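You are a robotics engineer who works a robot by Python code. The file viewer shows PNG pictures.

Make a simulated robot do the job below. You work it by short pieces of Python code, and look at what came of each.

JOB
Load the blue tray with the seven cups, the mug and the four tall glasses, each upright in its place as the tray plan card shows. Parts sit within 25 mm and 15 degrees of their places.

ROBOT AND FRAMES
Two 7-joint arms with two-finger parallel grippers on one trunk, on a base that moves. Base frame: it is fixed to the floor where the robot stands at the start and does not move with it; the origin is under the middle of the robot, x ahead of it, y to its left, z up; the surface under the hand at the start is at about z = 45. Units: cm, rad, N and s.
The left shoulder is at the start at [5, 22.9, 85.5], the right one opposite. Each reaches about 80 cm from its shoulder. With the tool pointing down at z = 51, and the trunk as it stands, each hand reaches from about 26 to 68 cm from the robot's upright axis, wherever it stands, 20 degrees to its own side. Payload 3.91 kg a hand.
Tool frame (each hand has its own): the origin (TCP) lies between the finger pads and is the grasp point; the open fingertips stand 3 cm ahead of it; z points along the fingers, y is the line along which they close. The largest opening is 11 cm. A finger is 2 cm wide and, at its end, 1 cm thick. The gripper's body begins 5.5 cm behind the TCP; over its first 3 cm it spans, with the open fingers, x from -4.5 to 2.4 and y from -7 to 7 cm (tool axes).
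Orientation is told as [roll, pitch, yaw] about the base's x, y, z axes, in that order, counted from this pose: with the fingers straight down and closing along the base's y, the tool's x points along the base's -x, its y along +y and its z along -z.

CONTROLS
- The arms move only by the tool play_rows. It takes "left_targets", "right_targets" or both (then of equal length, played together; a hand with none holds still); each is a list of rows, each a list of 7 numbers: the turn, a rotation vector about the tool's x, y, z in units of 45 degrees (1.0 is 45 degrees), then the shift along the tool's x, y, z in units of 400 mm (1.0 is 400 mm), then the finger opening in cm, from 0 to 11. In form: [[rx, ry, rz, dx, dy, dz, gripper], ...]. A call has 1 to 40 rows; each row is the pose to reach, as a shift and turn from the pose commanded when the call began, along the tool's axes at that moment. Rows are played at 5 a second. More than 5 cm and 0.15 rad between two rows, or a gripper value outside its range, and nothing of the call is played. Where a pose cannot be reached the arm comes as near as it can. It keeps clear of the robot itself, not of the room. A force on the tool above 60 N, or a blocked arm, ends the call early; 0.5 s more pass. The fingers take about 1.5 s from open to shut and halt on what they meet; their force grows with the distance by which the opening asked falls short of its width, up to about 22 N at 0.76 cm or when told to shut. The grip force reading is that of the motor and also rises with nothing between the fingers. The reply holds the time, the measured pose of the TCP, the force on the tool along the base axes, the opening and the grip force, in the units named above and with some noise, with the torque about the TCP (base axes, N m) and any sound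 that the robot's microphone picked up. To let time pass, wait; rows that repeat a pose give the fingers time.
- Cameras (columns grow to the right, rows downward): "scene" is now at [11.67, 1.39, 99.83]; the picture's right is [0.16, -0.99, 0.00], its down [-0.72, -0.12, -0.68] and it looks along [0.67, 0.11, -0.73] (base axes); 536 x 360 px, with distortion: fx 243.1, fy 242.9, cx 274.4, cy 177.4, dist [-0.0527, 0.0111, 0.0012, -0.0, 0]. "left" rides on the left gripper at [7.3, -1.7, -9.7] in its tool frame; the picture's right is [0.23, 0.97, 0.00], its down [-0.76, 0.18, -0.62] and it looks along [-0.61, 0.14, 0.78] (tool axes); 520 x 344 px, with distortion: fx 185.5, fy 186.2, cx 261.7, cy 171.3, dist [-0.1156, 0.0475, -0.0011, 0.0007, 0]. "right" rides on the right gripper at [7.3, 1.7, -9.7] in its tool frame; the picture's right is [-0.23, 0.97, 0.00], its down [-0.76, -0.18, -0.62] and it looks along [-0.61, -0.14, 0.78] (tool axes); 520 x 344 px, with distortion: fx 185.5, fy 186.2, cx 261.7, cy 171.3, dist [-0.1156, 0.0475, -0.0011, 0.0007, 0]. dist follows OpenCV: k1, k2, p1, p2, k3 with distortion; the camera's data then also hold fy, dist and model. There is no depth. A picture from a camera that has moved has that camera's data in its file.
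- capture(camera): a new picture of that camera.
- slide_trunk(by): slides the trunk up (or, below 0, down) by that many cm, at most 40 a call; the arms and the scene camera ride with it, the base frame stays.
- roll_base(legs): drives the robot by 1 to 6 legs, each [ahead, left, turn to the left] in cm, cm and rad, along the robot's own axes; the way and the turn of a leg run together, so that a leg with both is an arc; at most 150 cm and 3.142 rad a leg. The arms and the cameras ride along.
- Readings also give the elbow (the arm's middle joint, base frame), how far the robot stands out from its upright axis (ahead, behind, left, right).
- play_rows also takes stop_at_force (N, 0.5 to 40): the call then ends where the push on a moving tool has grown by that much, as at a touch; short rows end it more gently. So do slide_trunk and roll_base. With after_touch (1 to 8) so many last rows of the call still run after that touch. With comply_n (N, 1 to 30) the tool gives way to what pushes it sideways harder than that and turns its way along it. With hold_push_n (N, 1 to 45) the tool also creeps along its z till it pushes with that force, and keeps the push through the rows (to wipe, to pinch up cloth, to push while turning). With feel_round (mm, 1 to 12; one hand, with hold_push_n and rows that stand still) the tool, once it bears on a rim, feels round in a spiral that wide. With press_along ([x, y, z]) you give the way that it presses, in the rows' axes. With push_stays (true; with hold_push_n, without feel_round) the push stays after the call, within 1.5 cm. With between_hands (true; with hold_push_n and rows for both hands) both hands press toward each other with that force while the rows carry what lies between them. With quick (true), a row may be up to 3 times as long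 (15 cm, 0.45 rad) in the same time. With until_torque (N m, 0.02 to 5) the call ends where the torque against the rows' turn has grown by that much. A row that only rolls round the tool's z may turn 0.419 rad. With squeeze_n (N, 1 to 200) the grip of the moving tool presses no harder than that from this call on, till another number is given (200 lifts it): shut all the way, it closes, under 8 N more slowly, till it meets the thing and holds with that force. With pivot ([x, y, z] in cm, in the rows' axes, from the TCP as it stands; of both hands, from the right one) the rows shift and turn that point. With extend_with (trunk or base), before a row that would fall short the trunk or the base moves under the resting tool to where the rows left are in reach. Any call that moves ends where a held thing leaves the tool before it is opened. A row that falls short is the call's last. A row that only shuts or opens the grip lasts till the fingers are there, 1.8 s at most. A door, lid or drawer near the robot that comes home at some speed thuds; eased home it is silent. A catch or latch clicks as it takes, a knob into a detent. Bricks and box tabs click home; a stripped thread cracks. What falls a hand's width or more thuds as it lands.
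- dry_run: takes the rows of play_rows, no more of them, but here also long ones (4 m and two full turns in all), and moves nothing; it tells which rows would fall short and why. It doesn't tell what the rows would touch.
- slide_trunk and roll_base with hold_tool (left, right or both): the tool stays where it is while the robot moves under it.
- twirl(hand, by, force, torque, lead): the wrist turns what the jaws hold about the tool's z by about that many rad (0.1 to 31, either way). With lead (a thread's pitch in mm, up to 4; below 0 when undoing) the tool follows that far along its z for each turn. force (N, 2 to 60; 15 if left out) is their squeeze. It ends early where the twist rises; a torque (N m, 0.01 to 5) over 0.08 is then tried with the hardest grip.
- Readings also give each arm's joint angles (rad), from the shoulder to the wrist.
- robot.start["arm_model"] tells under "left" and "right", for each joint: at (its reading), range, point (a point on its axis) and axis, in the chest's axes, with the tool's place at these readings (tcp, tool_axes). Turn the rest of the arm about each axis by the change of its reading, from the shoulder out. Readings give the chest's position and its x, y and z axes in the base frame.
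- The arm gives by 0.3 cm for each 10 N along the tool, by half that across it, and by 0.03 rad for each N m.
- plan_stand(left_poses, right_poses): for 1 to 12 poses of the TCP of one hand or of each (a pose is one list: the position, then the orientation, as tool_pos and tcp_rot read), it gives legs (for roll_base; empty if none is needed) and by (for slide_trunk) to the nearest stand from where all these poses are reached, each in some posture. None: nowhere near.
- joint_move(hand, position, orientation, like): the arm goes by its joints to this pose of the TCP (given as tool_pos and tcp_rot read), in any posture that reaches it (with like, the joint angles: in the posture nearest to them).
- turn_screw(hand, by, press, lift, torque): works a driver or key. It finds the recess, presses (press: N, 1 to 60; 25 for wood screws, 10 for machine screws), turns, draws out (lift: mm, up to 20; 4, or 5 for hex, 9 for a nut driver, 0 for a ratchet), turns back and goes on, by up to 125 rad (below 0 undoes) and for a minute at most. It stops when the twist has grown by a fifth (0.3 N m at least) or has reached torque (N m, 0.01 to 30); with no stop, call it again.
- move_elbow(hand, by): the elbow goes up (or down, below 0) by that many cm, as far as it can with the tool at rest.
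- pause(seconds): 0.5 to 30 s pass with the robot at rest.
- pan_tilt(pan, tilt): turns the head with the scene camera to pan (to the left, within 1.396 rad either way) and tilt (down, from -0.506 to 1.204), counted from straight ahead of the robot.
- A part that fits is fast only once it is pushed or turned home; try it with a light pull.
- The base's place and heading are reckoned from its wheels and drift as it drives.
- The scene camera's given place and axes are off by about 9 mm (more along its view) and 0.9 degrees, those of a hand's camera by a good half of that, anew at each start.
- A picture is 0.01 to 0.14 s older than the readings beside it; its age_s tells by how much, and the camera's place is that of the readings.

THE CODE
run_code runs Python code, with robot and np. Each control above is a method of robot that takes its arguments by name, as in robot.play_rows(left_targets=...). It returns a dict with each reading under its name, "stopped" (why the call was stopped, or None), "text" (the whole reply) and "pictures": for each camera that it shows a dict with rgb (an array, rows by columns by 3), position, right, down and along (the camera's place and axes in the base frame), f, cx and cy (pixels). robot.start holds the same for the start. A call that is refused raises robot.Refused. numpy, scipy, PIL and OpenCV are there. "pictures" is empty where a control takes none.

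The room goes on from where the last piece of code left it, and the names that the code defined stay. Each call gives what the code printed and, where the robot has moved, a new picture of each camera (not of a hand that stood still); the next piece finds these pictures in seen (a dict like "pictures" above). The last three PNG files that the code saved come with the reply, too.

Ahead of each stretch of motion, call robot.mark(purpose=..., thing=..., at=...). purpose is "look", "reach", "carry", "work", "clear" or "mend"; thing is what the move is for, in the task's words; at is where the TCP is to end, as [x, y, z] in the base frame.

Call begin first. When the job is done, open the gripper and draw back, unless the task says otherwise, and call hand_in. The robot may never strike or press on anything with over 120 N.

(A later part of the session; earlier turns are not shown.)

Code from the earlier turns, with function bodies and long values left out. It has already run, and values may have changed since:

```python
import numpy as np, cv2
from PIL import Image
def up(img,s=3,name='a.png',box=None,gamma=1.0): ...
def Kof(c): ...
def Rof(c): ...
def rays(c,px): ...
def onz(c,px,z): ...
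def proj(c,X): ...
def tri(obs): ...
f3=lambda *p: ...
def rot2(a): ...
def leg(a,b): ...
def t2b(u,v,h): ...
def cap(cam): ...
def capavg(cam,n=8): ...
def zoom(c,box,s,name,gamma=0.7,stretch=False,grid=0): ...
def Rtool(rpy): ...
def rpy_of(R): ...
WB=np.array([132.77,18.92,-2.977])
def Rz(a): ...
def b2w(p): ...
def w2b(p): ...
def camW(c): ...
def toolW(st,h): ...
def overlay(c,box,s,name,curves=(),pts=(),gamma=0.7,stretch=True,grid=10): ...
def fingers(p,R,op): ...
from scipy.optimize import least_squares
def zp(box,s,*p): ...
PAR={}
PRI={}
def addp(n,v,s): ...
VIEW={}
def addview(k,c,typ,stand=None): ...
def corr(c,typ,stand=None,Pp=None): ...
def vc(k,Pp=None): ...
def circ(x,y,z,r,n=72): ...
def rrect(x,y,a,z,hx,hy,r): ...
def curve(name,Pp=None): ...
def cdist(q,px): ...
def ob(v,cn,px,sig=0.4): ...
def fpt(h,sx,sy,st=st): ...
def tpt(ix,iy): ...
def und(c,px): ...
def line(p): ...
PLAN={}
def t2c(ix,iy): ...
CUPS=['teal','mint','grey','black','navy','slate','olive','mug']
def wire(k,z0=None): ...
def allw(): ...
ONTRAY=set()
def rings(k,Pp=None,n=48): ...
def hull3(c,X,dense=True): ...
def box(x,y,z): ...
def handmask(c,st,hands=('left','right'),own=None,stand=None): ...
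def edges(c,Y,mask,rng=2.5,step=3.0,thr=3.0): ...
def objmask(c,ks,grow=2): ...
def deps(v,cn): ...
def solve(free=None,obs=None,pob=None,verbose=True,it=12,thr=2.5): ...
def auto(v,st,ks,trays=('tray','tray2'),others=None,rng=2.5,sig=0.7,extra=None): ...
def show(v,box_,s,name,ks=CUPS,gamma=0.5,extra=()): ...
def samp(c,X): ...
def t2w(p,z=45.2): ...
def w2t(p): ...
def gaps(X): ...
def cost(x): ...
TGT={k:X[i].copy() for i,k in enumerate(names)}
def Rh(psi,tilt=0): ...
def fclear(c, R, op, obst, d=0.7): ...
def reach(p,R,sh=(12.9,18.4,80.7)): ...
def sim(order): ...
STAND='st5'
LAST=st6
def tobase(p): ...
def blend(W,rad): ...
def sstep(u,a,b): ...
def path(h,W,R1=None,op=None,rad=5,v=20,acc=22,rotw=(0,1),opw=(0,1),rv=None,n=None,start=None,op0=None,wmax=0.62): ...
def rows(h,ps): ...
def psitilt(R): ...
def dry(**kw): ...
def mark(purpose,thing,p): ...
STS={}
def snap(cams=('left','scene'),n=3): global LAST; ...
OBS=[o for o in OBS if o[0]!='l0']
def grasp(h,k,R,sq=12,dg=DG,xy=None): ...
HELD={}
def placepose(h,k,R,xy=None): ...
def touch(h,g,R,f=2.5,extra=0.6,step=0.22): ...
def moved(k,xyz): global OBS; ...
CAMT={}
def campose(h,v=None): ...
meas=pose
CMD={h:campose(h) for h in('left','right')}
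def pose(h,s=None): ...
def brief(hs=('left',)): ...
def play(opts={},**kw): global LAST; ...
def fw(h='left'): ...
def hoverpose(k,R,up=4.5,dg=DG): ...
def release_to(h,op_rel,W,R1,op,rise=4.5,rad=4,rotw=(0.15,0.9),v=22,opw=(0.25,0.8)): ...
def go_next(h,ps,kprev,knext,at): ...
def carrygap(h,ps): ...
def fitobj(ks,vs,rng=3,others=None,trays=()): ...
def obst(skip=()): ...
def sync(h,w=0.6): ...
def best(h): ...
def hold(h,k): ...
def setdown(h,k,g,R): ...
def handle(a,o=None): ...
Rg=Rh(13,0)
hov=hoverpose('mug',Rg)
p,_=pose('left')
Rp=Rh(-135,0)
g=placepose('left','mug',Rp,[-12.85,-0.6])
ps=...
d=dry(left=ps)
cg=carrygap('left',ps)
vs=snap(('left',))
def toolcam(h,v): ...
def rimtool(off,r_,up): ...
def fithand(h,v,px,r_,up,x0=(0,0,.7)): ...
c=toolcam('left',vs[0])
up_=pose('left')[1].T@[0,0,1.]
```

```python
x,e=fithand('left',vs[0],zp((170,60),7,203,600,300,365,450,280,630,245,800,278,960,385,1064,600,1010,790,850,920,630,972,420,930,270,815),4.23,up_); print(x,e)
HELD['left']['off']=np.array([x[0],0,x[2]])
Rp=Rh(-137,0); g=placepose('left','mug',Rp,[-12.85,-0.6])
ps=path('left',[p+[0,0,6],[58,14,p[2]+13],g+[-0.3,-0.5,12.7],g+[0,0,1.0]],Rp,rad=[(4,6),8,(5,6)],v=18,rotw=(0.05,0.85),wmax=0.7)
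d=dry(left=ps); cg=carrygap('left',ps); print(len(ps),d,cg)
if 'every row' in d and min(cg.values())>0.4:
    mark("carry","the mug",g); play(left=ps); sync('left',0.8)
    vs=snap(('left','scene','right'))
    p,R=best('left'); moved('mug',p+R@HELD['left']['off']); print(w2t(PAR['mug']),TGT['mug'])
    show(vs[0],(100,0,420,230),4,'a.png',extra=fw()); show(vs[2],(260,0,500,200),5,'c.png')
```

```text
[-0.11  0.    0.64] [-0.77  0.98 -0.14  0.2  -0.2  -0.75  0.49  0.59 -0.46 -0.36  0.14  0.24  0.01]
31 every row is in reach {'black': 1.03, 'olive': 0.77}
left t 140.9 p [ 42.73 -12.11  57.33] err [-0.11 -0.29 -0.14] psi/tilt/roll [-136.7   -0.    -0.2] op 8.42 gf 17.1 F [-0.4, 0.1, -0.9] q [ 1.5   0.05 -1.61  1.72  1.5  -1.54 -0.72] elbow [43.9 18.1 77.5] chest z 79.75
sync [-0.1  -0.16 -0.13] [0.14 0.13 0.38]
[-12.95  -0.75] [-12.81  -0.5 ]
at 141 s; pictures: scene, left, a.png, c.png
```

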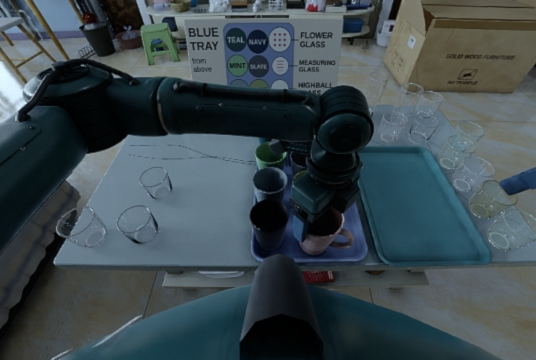

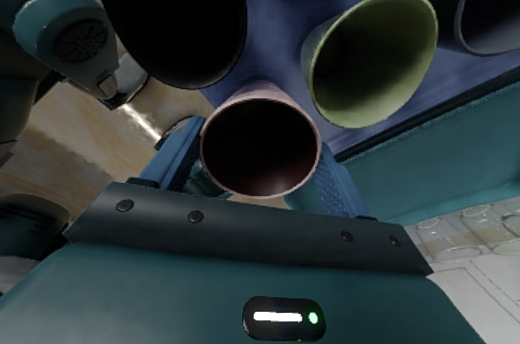

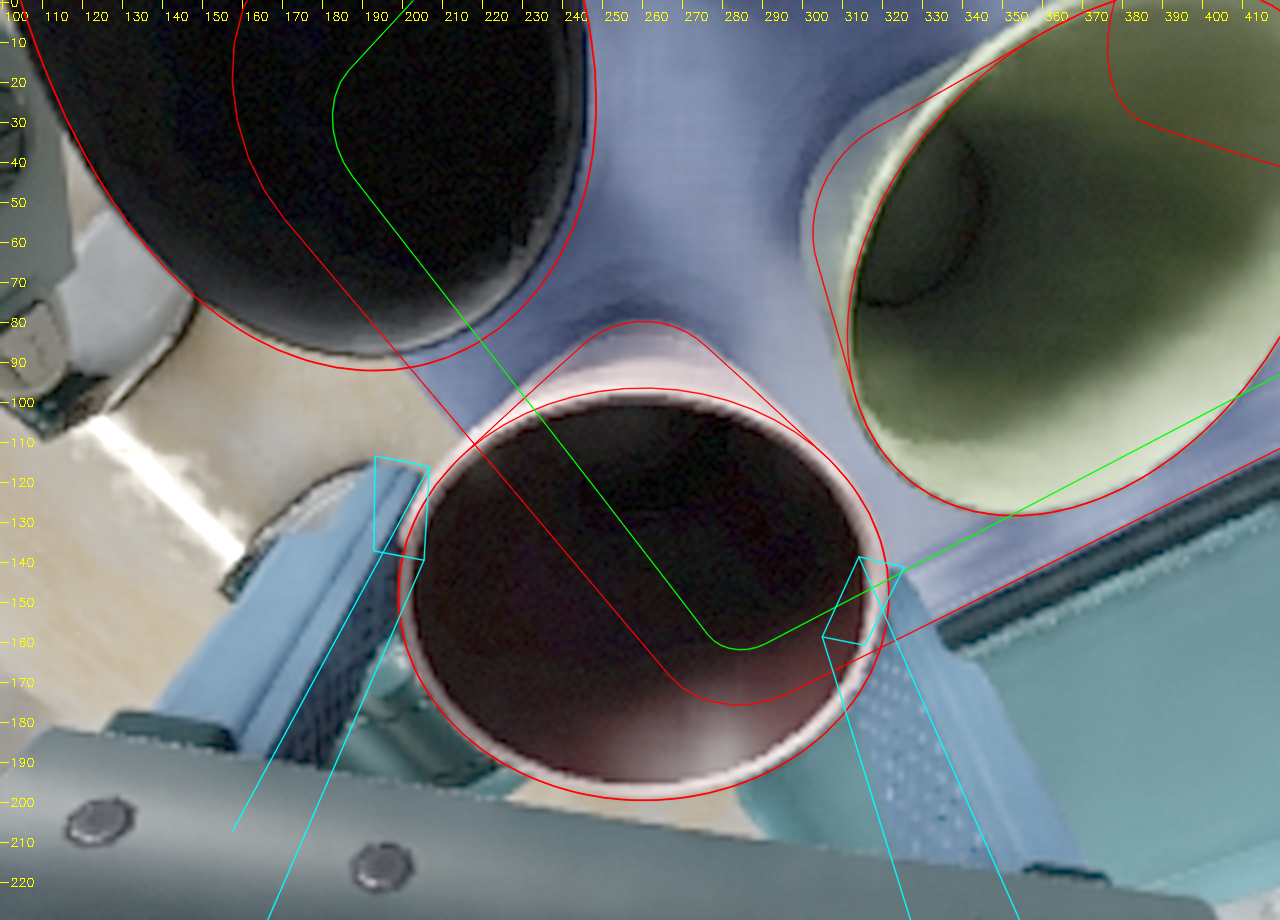

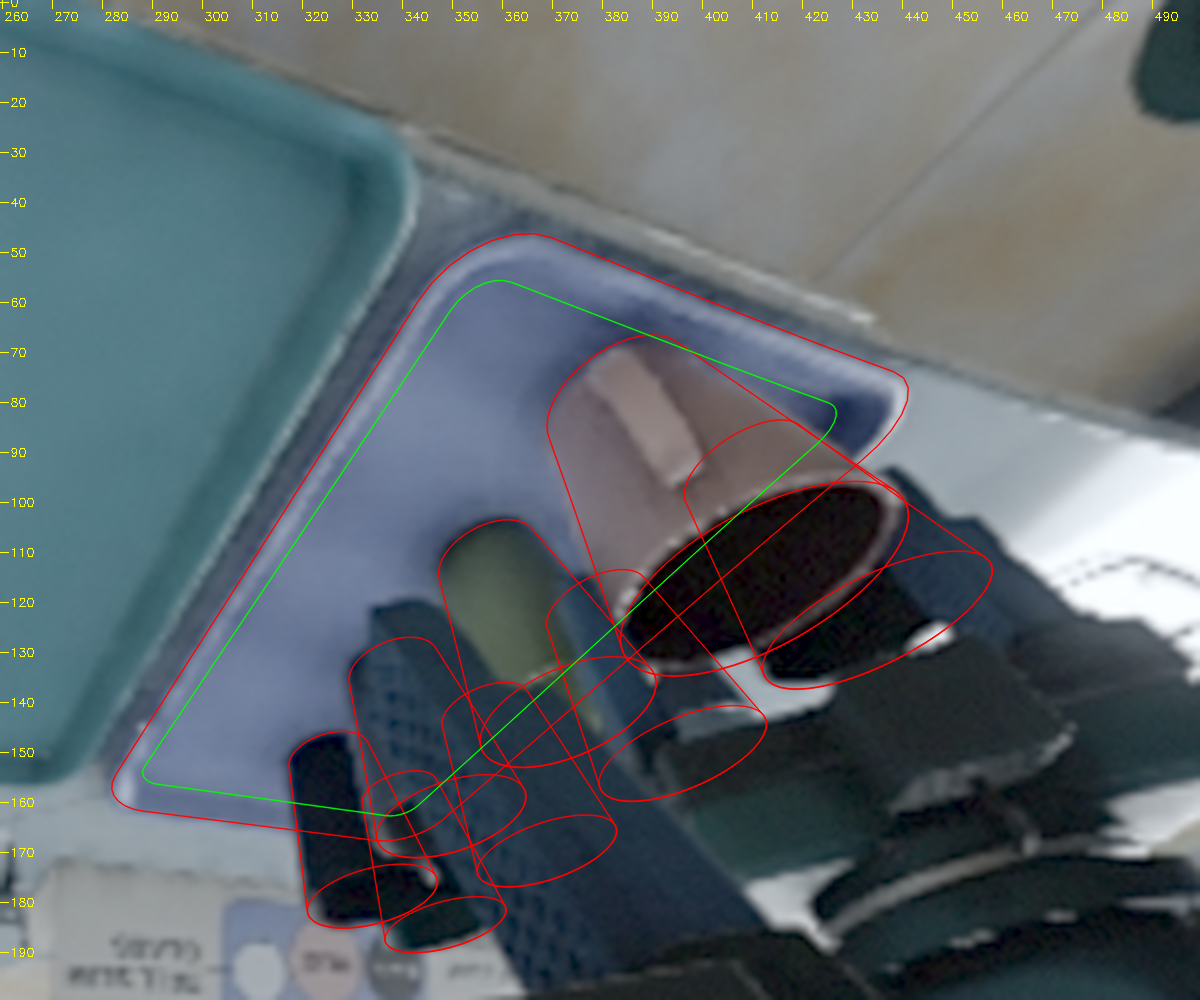

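```python
sl=t2w(TGT['slim'],55)[0]
ex=[(handle(a),c) for a,c in[(235,(255,0,255)),(245,(0,255,255)),(255,(0,255,0))]]+[(circ(sl[0],sl[1],54,2.8),(255,255,0))]
a=show(vs[1],(270,180,380,270),8,None,ks=['mug'],extra=ex); b=show(vs[2],(340,50,450,140),8,None,ks=['mug'],extra=ex)
Image.fromarray(np.hstack([a,b])).save('a.png')
```

```text
at 141 s; pictures: a.png
```

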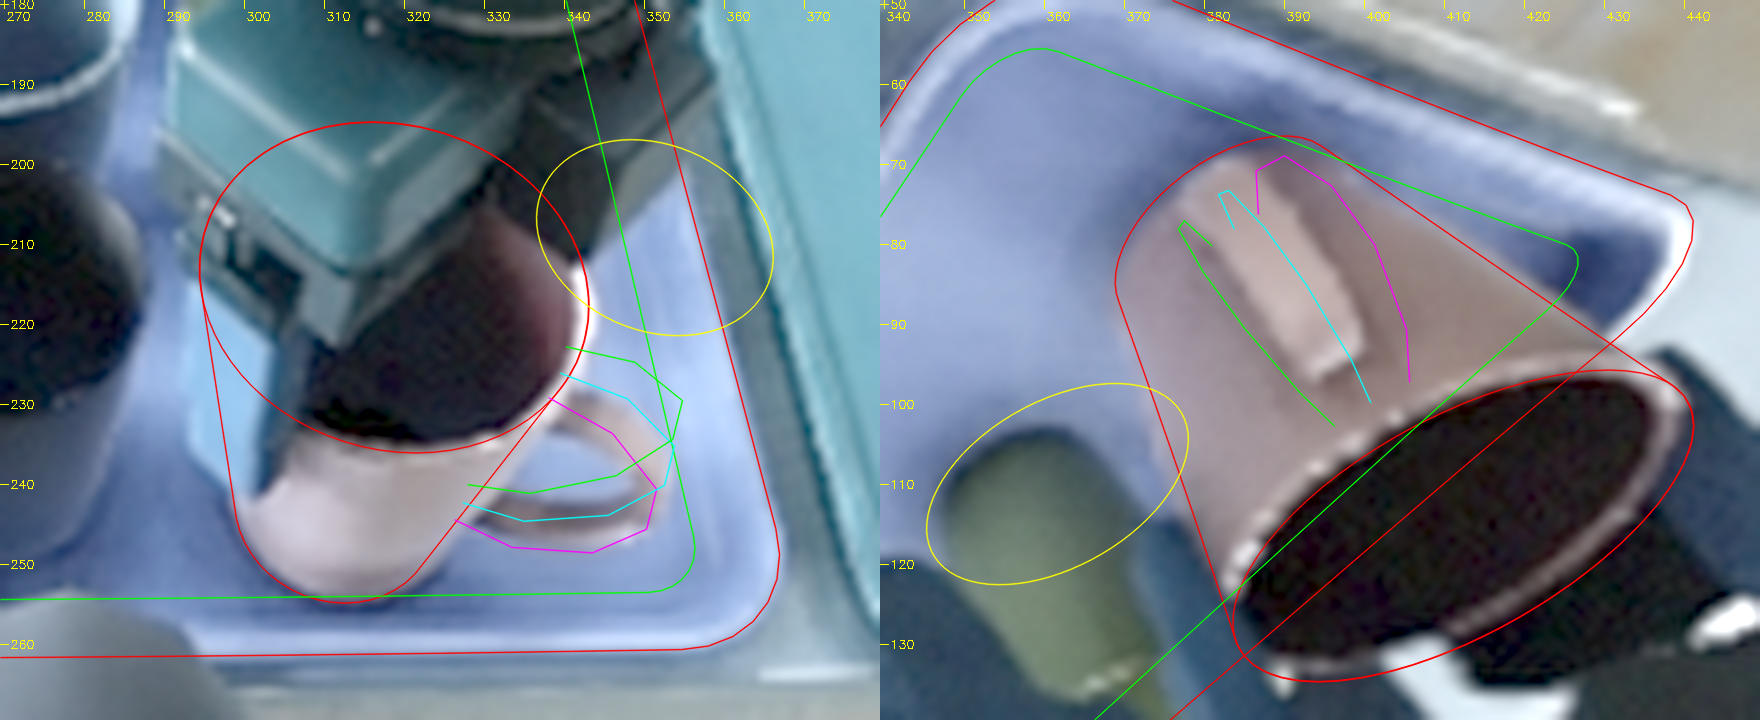

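```python
g=placepose('left','mug',Rp,[-12.8,-0.55])
setdown('left','mug',g,Rp)
p,R=pose('left')
ps=[(p,R,9.4)]+path('left',[p+[0,0,8],[44,10,71],[36,36,72]],Rh(12,0),10.0,rad=[(3,6),12],rotw=(0.08,1),opw=(0.2,0.8),op0=9.4,v=22,wmax=0.72)
d=dry(left=ps); print(len(ps),d)
print('bed',onz(vc('s6'),f3(195,740,120,860,10,1020),0))
if 'every row' in d and abs(meas('left')[0][2]-g[2])<0.45:
    mark("clear","the mug",[36,36,72]); play(left=ps); sync('left')
    vs=snap(('left','scene','right'),5)
    show(vs[1],(200,100,400,280),6,'b.png');show(vs[2],(260,30,500,200),5,'c.png')
```

```text
left t 142.5 p [ 43.2  -11.83  56.49] err [ 0.31 -0.06  0.07] psi/tilt/roll [-137.     0.2   -0.2] op 8.42 gf 16.6 F [-0.2, 0.7, -0.6] q [ 1.48  0.06 -1.63  1.71  1.48 -1.52 -0.74] elbow [43.9 18.  77. ] chest z 79.75
STOPPED stopped in row 5 (left hand): the force on the tool changed by as much as was asked; the commanded pose now li
mug on tray [-12.68  -0.48] aim [-12.81  -0.5 ] rim z 55.799887624803425
29 every row is in reach
bed [[62.27 84.93 -0.  ]
 [45.87 85.54  0.  ]
 [28.58 87.2   0.  ]]
left t 149.0 p [36.1  36.13 72.1 ] err [0.1  0.13 0.1 ] psi/tilt/roll [12.  -0.2  0.1] op 9.94 gf 0.1 F [0.3, -0.3, 0.0] q [ 1.76  1.66 -1.32  2.18  1.82 -1.93  0.77] elbow [12.  49.4 80.2] chest z 79.8
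sync [0.03 0.11 0.19] [-0.02  0.22  0.03]
at 149 s; pictures: scene, left, b.png, c.png
```

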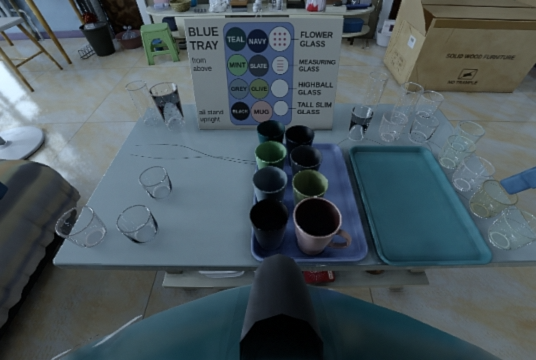

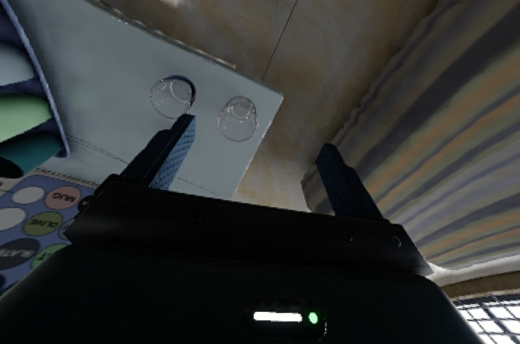

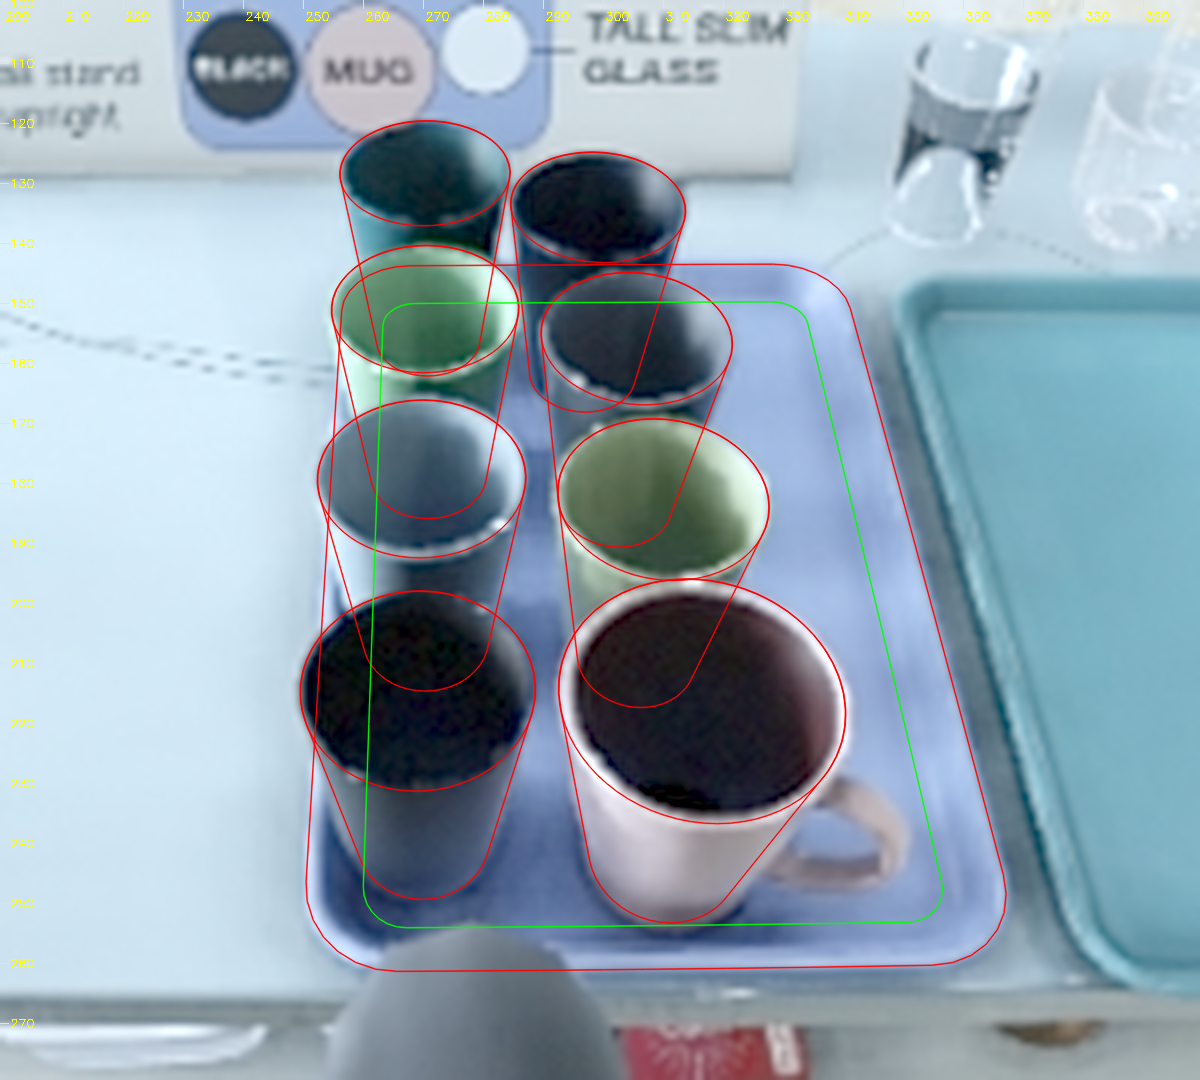

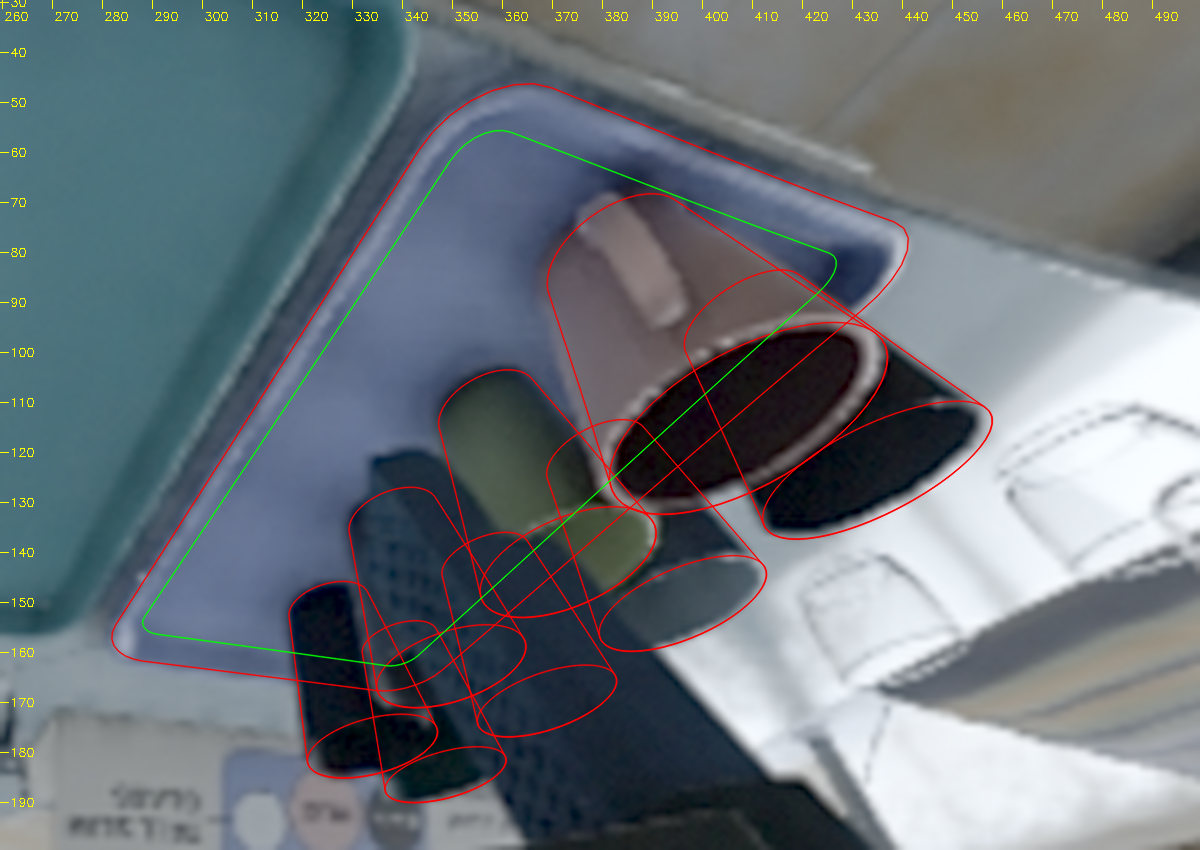

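```python
v24=vs
for k in CUPS: PRI[k]=(PAR[k].copy(),np.array([.12,.12,.05,.005,.03]))
old={k:PAR[k].copy() for k in CUPS}
ao=fitobj(CUPS,v24[1:],rng=2)
for k in CUPS: print(k,PAR[k]-old[k],w2t(PAR[k]),'card',PLAN[k][:2],'off %.2f'%np.linalg.norm(w2t(PAR[k])-PLAN[k][:2]))
def simleg(a,l,n=30):
    out=[]
    for f in np.linspace(0,1,n):
        th=l[2]*f; V=np.eye(2) if abs(th)<1e-6 else np.array([[np.sin(th),-(1-np.cos(th))],[1-np.cos(th),np.sin(th)]])/th
        out.append([*(np.array(a[:2])+rot2(a[2])@V@(np.array(l[:2])*f)),a[2]+th])
    return np.array(out)
FP=np.array([[26.5,27],[26.5,-27],[-29.5,27],[-29.5,-27]])
def clear(ws):
    for a,b in zip(ws[:-1],ws[1:]):
        l=leg(a,b); T=simleg(a,l,12); print(np.round(l,2),np.round([43-(FP@rot2(t[2]).T+t[:2])[:,0].max() for t in T],1))
def baseW(s=None):
    s=s or LAST; q=s['robot x, y, heading']; p=b2w([q[0],q[1],0]); e=PAR[STAND]; p=Rz(e[2])@p+[e[0],e[1],0]; return [p[0],p[1],(q[2]-WB[2]+e[2]+np.pi)%(2*np.pi)-np.pi]
w0=baseW(); print(w0)
ws=[w0,[-8,12,-0.78],[5,27,-np.pi/2]]; clear(ws)
a=show(v24[1],(110,60,200,140),9,None,ks=['gF','gD'],gamma=1.2); b=show(v24[1],(340,60,450,140),9,None,ks=['gA','gB','gC'],gamma=1.2)
Image.fromarray(np.hstack([a,b])).save('a.png')
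```

```text
teal [-0.02 -0.07 -0.01 -0.    0.  ] [13.09  7.78] card [12.43  7.77] off 0.66
mint [-0.04  0.03 -0.01 -0.   -0.  ] [4.8  7.83] card [4.33 7.76] off 0.48
grey [ 0.12  0.05 -0.04 -0.    0.  ] [-3.47  7.92] card [-3.63  7.77] off 0.22
black [ 0.08  0.04 -0.16 -0.    0.03] [-11.97   7.96] card [-11.99   7.65] off 0.31
navy [ 0.05 -0.08 -0.01  0.    0.01] [10.84  0.75] card [11.86  0.4 ] off 1.08
slate [ 0.12 -0.05 -0.01  0.    0.  ] [ 3.3  -0.08] card [4.03 0.31] off 0.83
olive [-0.02 -0.01  0.03  0.    0.02] [-4.59 -0.24] card [-3.7  0.3] off 1.04
mug [-0.03 -0.01 -0.21 -0.    0.06] [-12.71  -0.49] card [-12.12  -0.38] off 0.60
[np.float64(7.781103203204079), np.float64(-4.5268490651031446), np.float64(0.004680458302694035)]
[-21.4    9.58  -0.78] [ 8.6  8.9  9.   9.2  9.5  9.8 10.2 10.7 11.2 11.8 12.5 13.2]
[-9.07 18.25 -0.79] [13.2 12.6 12.1 11.6 11.3 11.  10.8 10.7 10.6 10.7 10.8 11. ]
at 149 s; pictures: a.png
```

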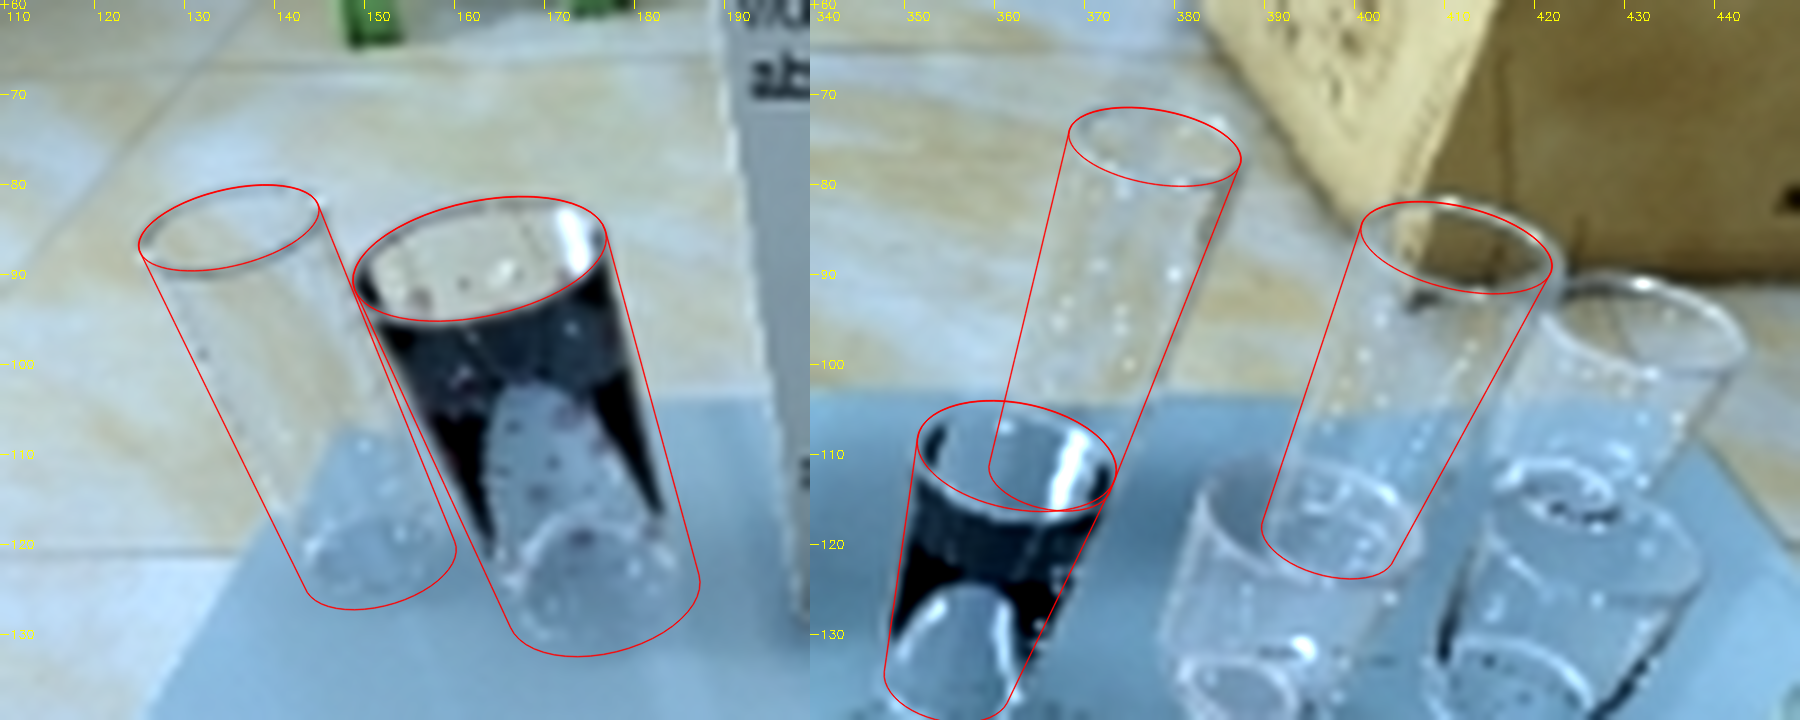

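```python
legs=[leg(a,b) for a,b in zip(ws[:-1],ws[1:])]
def rel_hands():
    w=baseW(); return {h:(Rz(-w[2])@(CMD[h][0]-[w[0],w[1],0]),Rz(-w[2])@CMD[h][1]) for h in CMD}
mark("reach","a stand side-on to the table, in reach of the flower glass",[45.5,-1,72])
LAST=robot.roll_base(legs=legs); print(LAST['stopped'],LAST.get('cut short'),baseW())
LAST=robot.pan_tilt(pan=0.8,tilt=0.75)
addp('st8',PAR['st5'].copy(),[3,3,.06]); STAND='st8'
vs=snap(('left','scene'),4)
show(vs[0],(0,0,520,240),3,'a.png');show(vs[1],(0,0,536,360),3,'b.png');
```

```text
None None [np.float64(6.0829542226559346), np.float64(27.306939431396344), np.float64(-1.6385048488768916)]
at 155 s; pictures: scene, right, left, a.png, b.png
```

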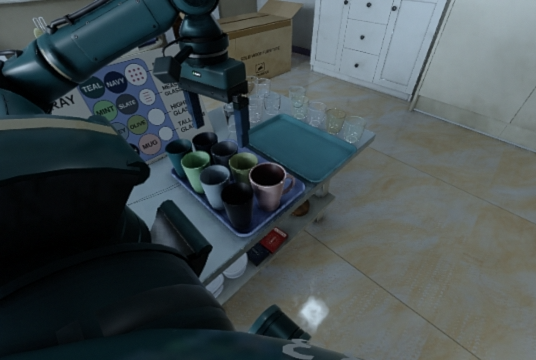

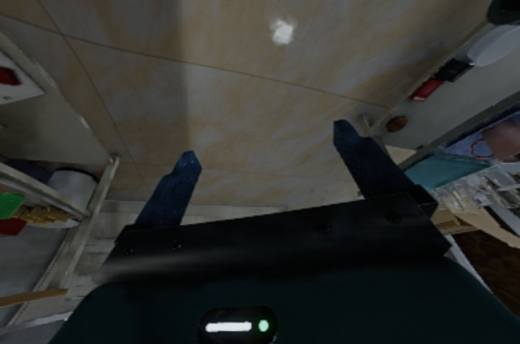

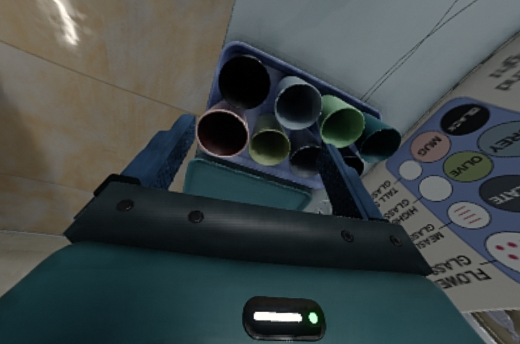

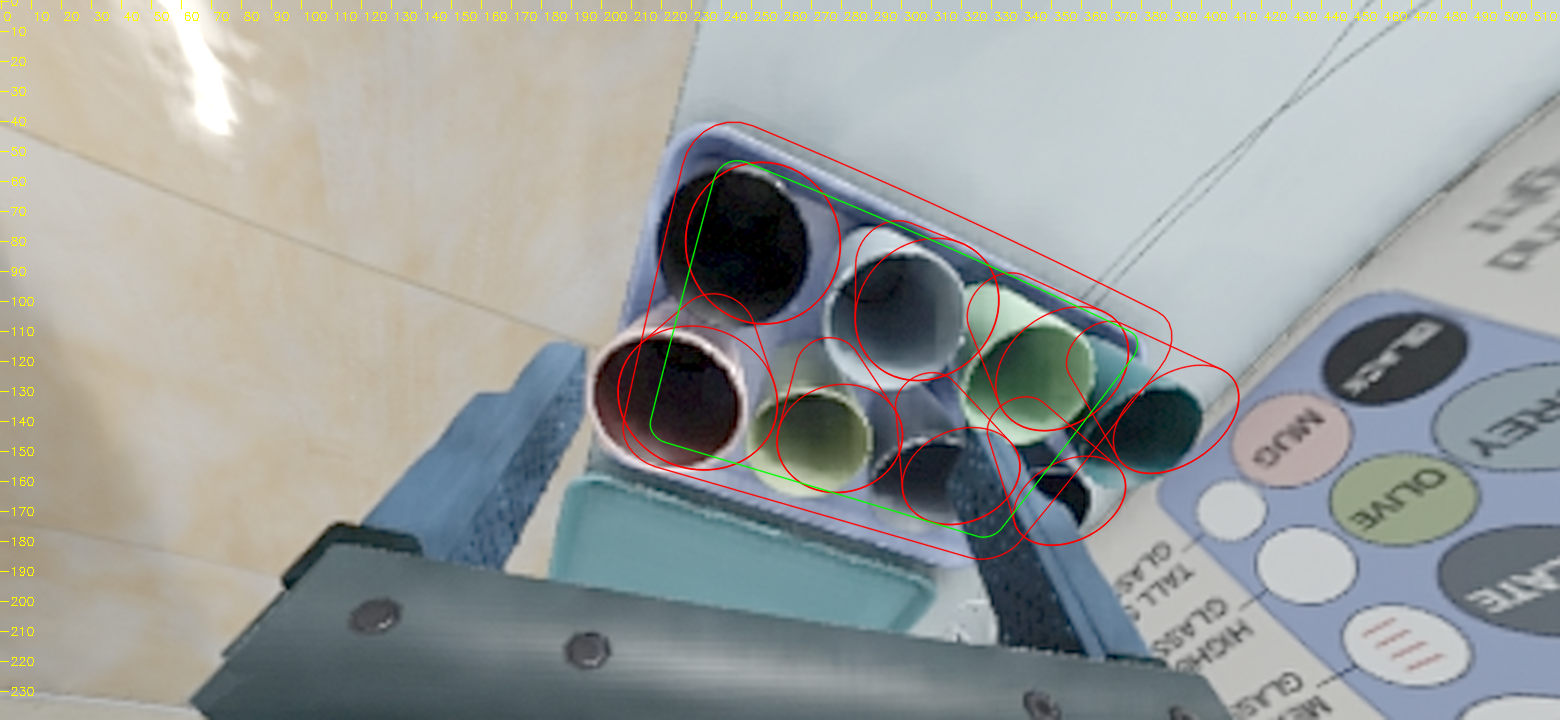

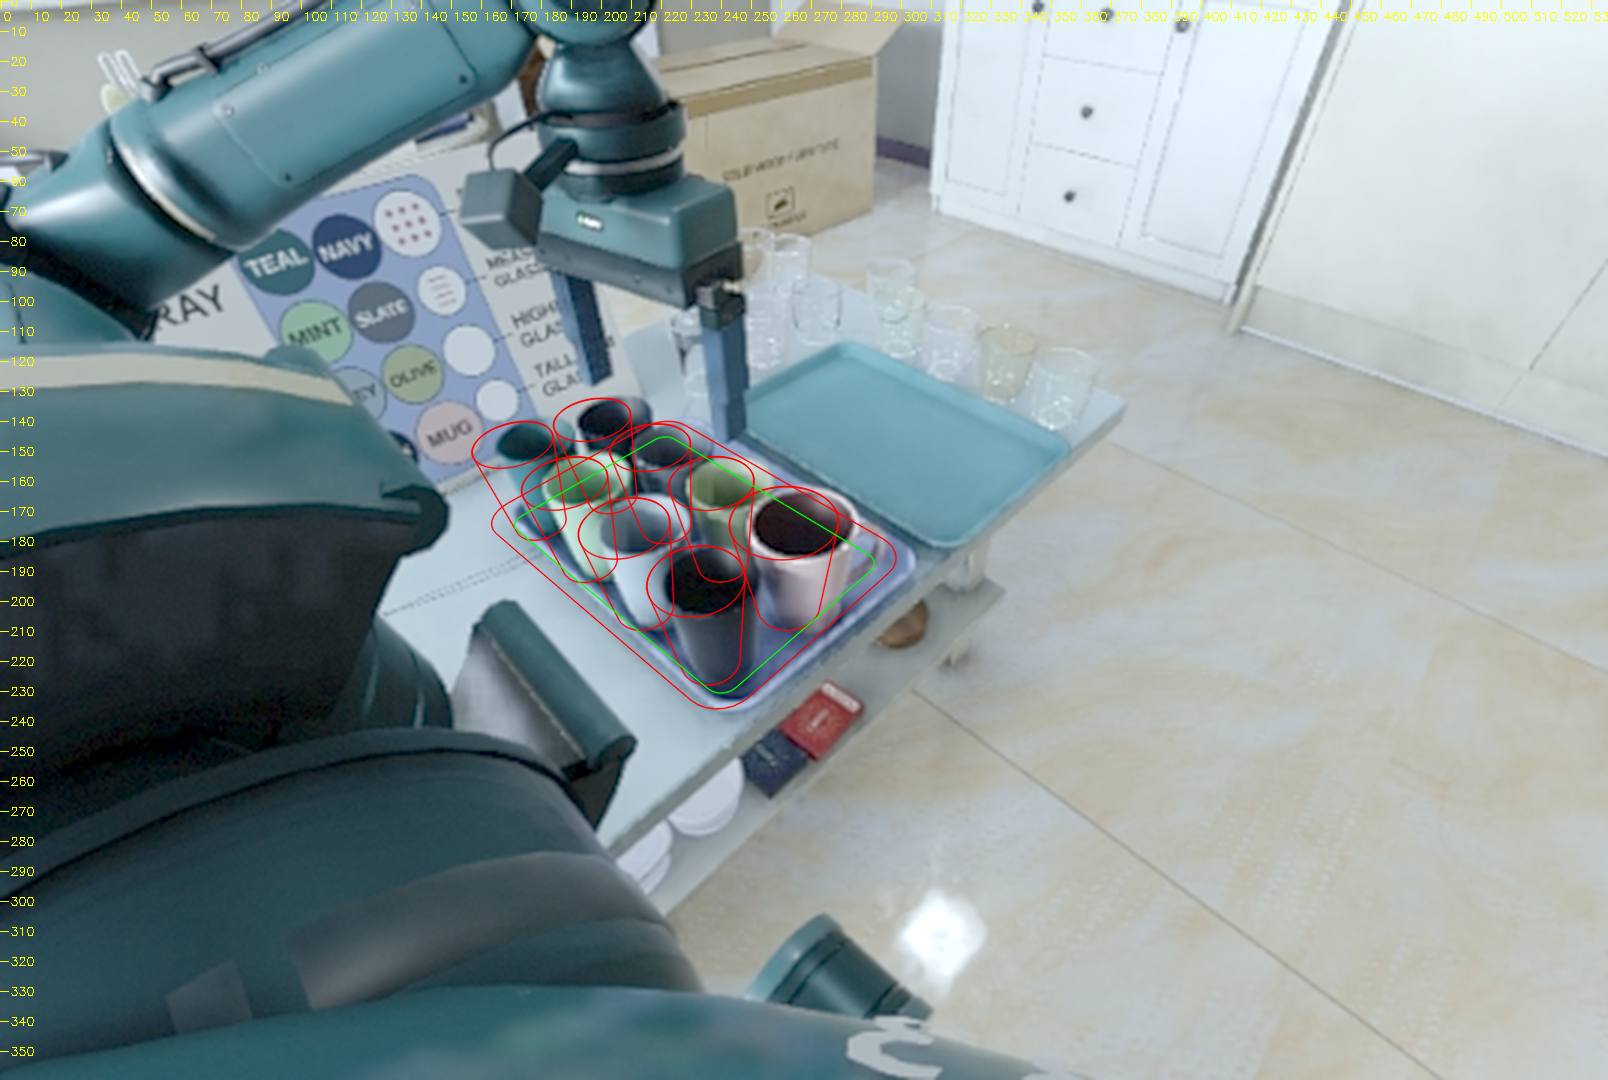

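```python
def cpt(k):
    f=lambda Pp:Pp[k][:3]; f.deps=[k]; return f
def register(stand,pts,views,extra=None):
    solve([stand],[],[(v,cpt(k),f3(*px)[0],1.0) for v,k,px in pts],it=8)
    for it,rng in enumerate((2.5,2,1.5)):
        ao=sum([auto(v,STS[v],[k for k in CUPS],others=CUPS+[k for k in ONTRAY if k not in CUPS],rng=rng,extra=(extra or {}).get(v)) for v in views],[])
        solve([stand],ao,[],it=4,verbose=it==2,thr=1.8)
    return ao
m=np.zeros((360,536),np.uint8); m[:,:152]=1; m[195:,:215]=1
ao=register('st8',[(vs[0],k,p) for k,p in dict(black=(733,245),grey=(895,318),mint=(1028,382),teal=(1143,432),mug=(668,398),olive=(811,440)).items()]+[(vs[1],k,p) for k,p in dict(black=(711,583),grey=(645,528),mint=(586,482),teal=(535,443),mug=(802,523)).items()],vs,{vs[1]:m})
print(baseW())
CMD={h:campose(h) for h in CMD}; print(CMD['left'][0],psitilt(CMD['left'][1]))
show(vs[0],(160,20,440,220),5,'a.png',extra=[curve('tray2')]);show(vs[1],(150,100,380,250),6,'b.png',extra=[curve('tray2')]);
```

```text
rms 0.6677852316398157
st8 [0.992, -1.168, 0.038] +- [0.07, 0.32, 0.01]
rms 0.8308245146297871
st8 [0.838, -1.237, 0.043] +- [0.01, 0.05, 0.0]
[np.float64(5.959310692514356), np.float64(26.335668699695105), np.float64(-1.5957992241540504)]
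[45.82 -3.26 72.15] [-79.6  -0.2  -0.1]
at 155 s; pictures: a.png, b.png
```

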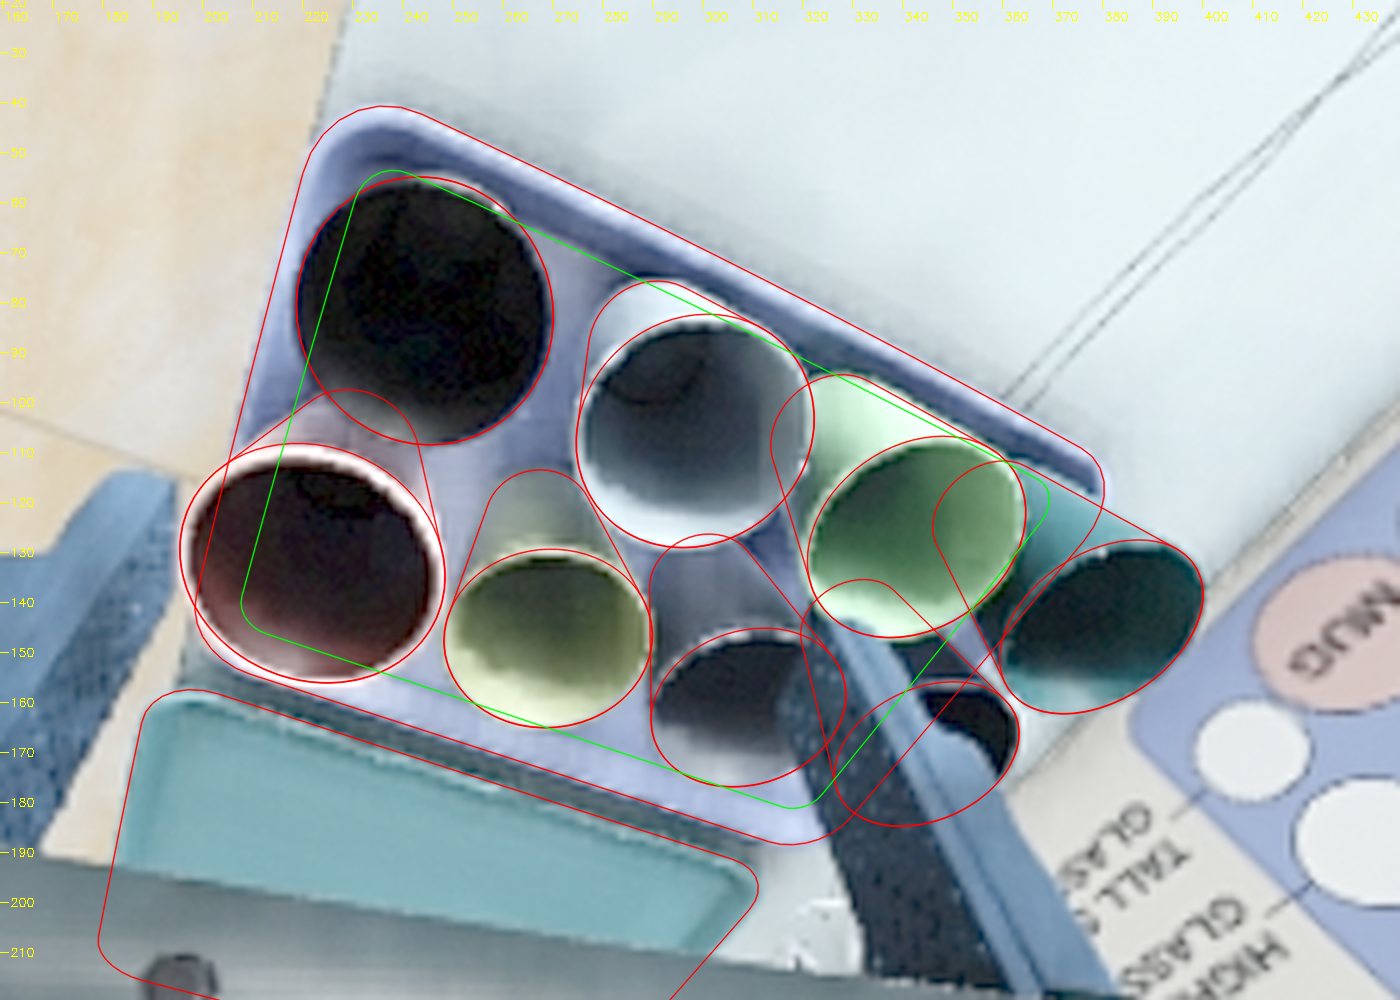

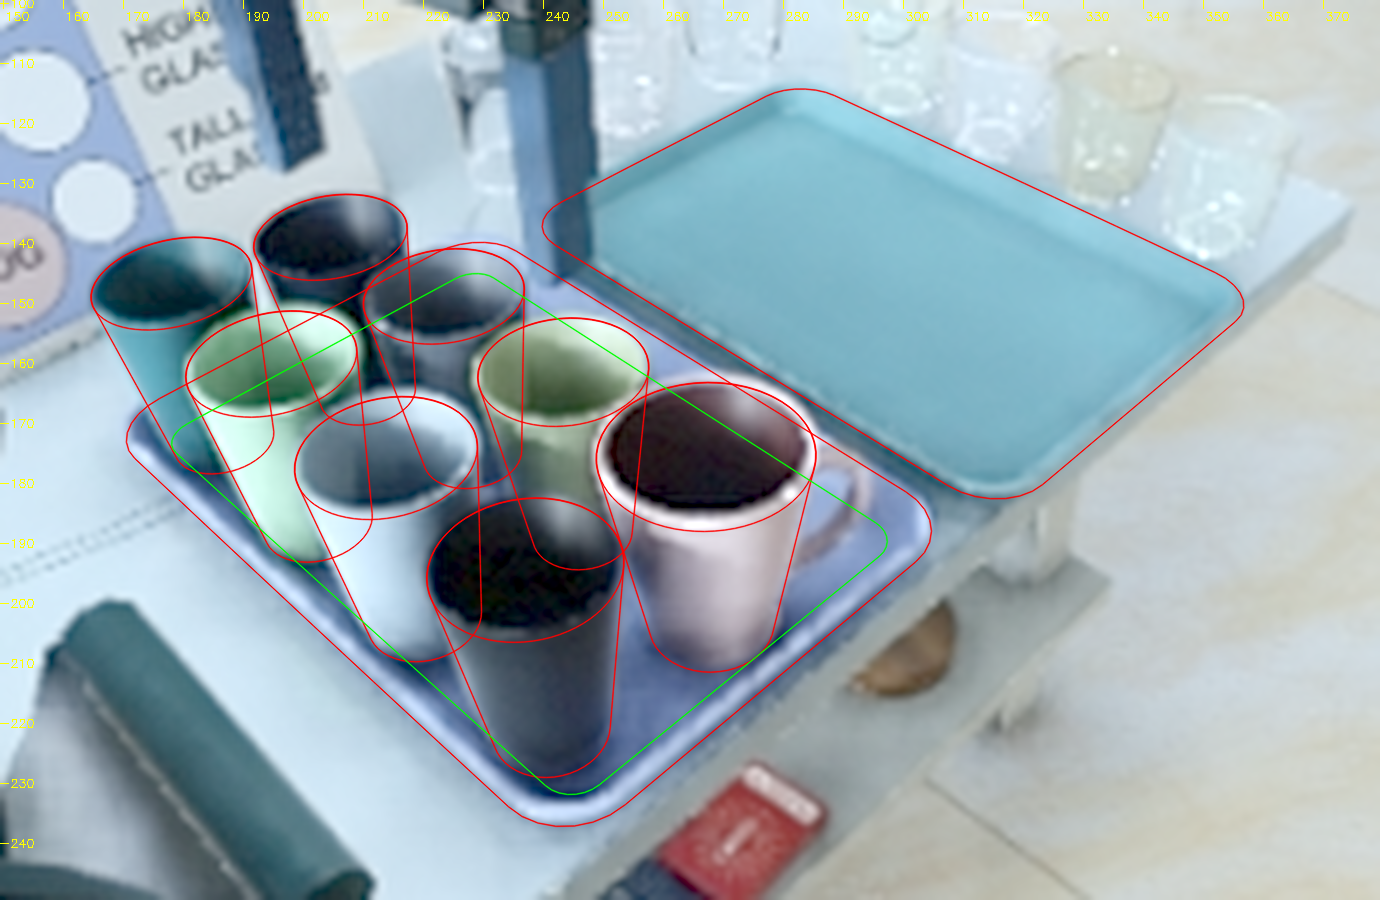

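```python
PAR['gF'][4]=3.0; PAR['gD'][4]=2.45
Rg=Rh(-70,0); hov=hoverpose('gF',Rg,5.0)
ps=path('left',[[74,25.5,70],hov+[-1,0,2],hov],Rg,10.2,rad=[10,3],v=22)
d=dry(left=ps); print(len(ps),d)
if 'every row' in d:
    mark("reach","the flower glass",hov-[0,0,5]); play(left=ps); sync('left')
    vs=snap(('left',),5)
    zoom(vc(vs[0]),(130,0,430,220),5,'a.png',0.8,True,10)
    show(vs[0],(130,0,430,220),5,'b.png',ks=['gF','gD'],extra=fw(),gamma=0.8)
```

```text
18 every row is in reach
left t 159.0 p [83.31 27.54 64.08] err [ 0.1  -0.13 -0.01] psi/tilt/roll [-70.3   0.2   0.2] op 10.12 gf 0.1 F [-0.4, -0.4, -0.7] q [ 1.46  2.23 -1.48  1.04  1.63 -1.6  -0.83] elbow [55.7 36.3 82. ] chest z 79.69
sync [ 0.07 -0.15 -0.08] [-0.04 -0.27 -0.26]
at 159 s; pictures: scene, left, a.png, b.png
```

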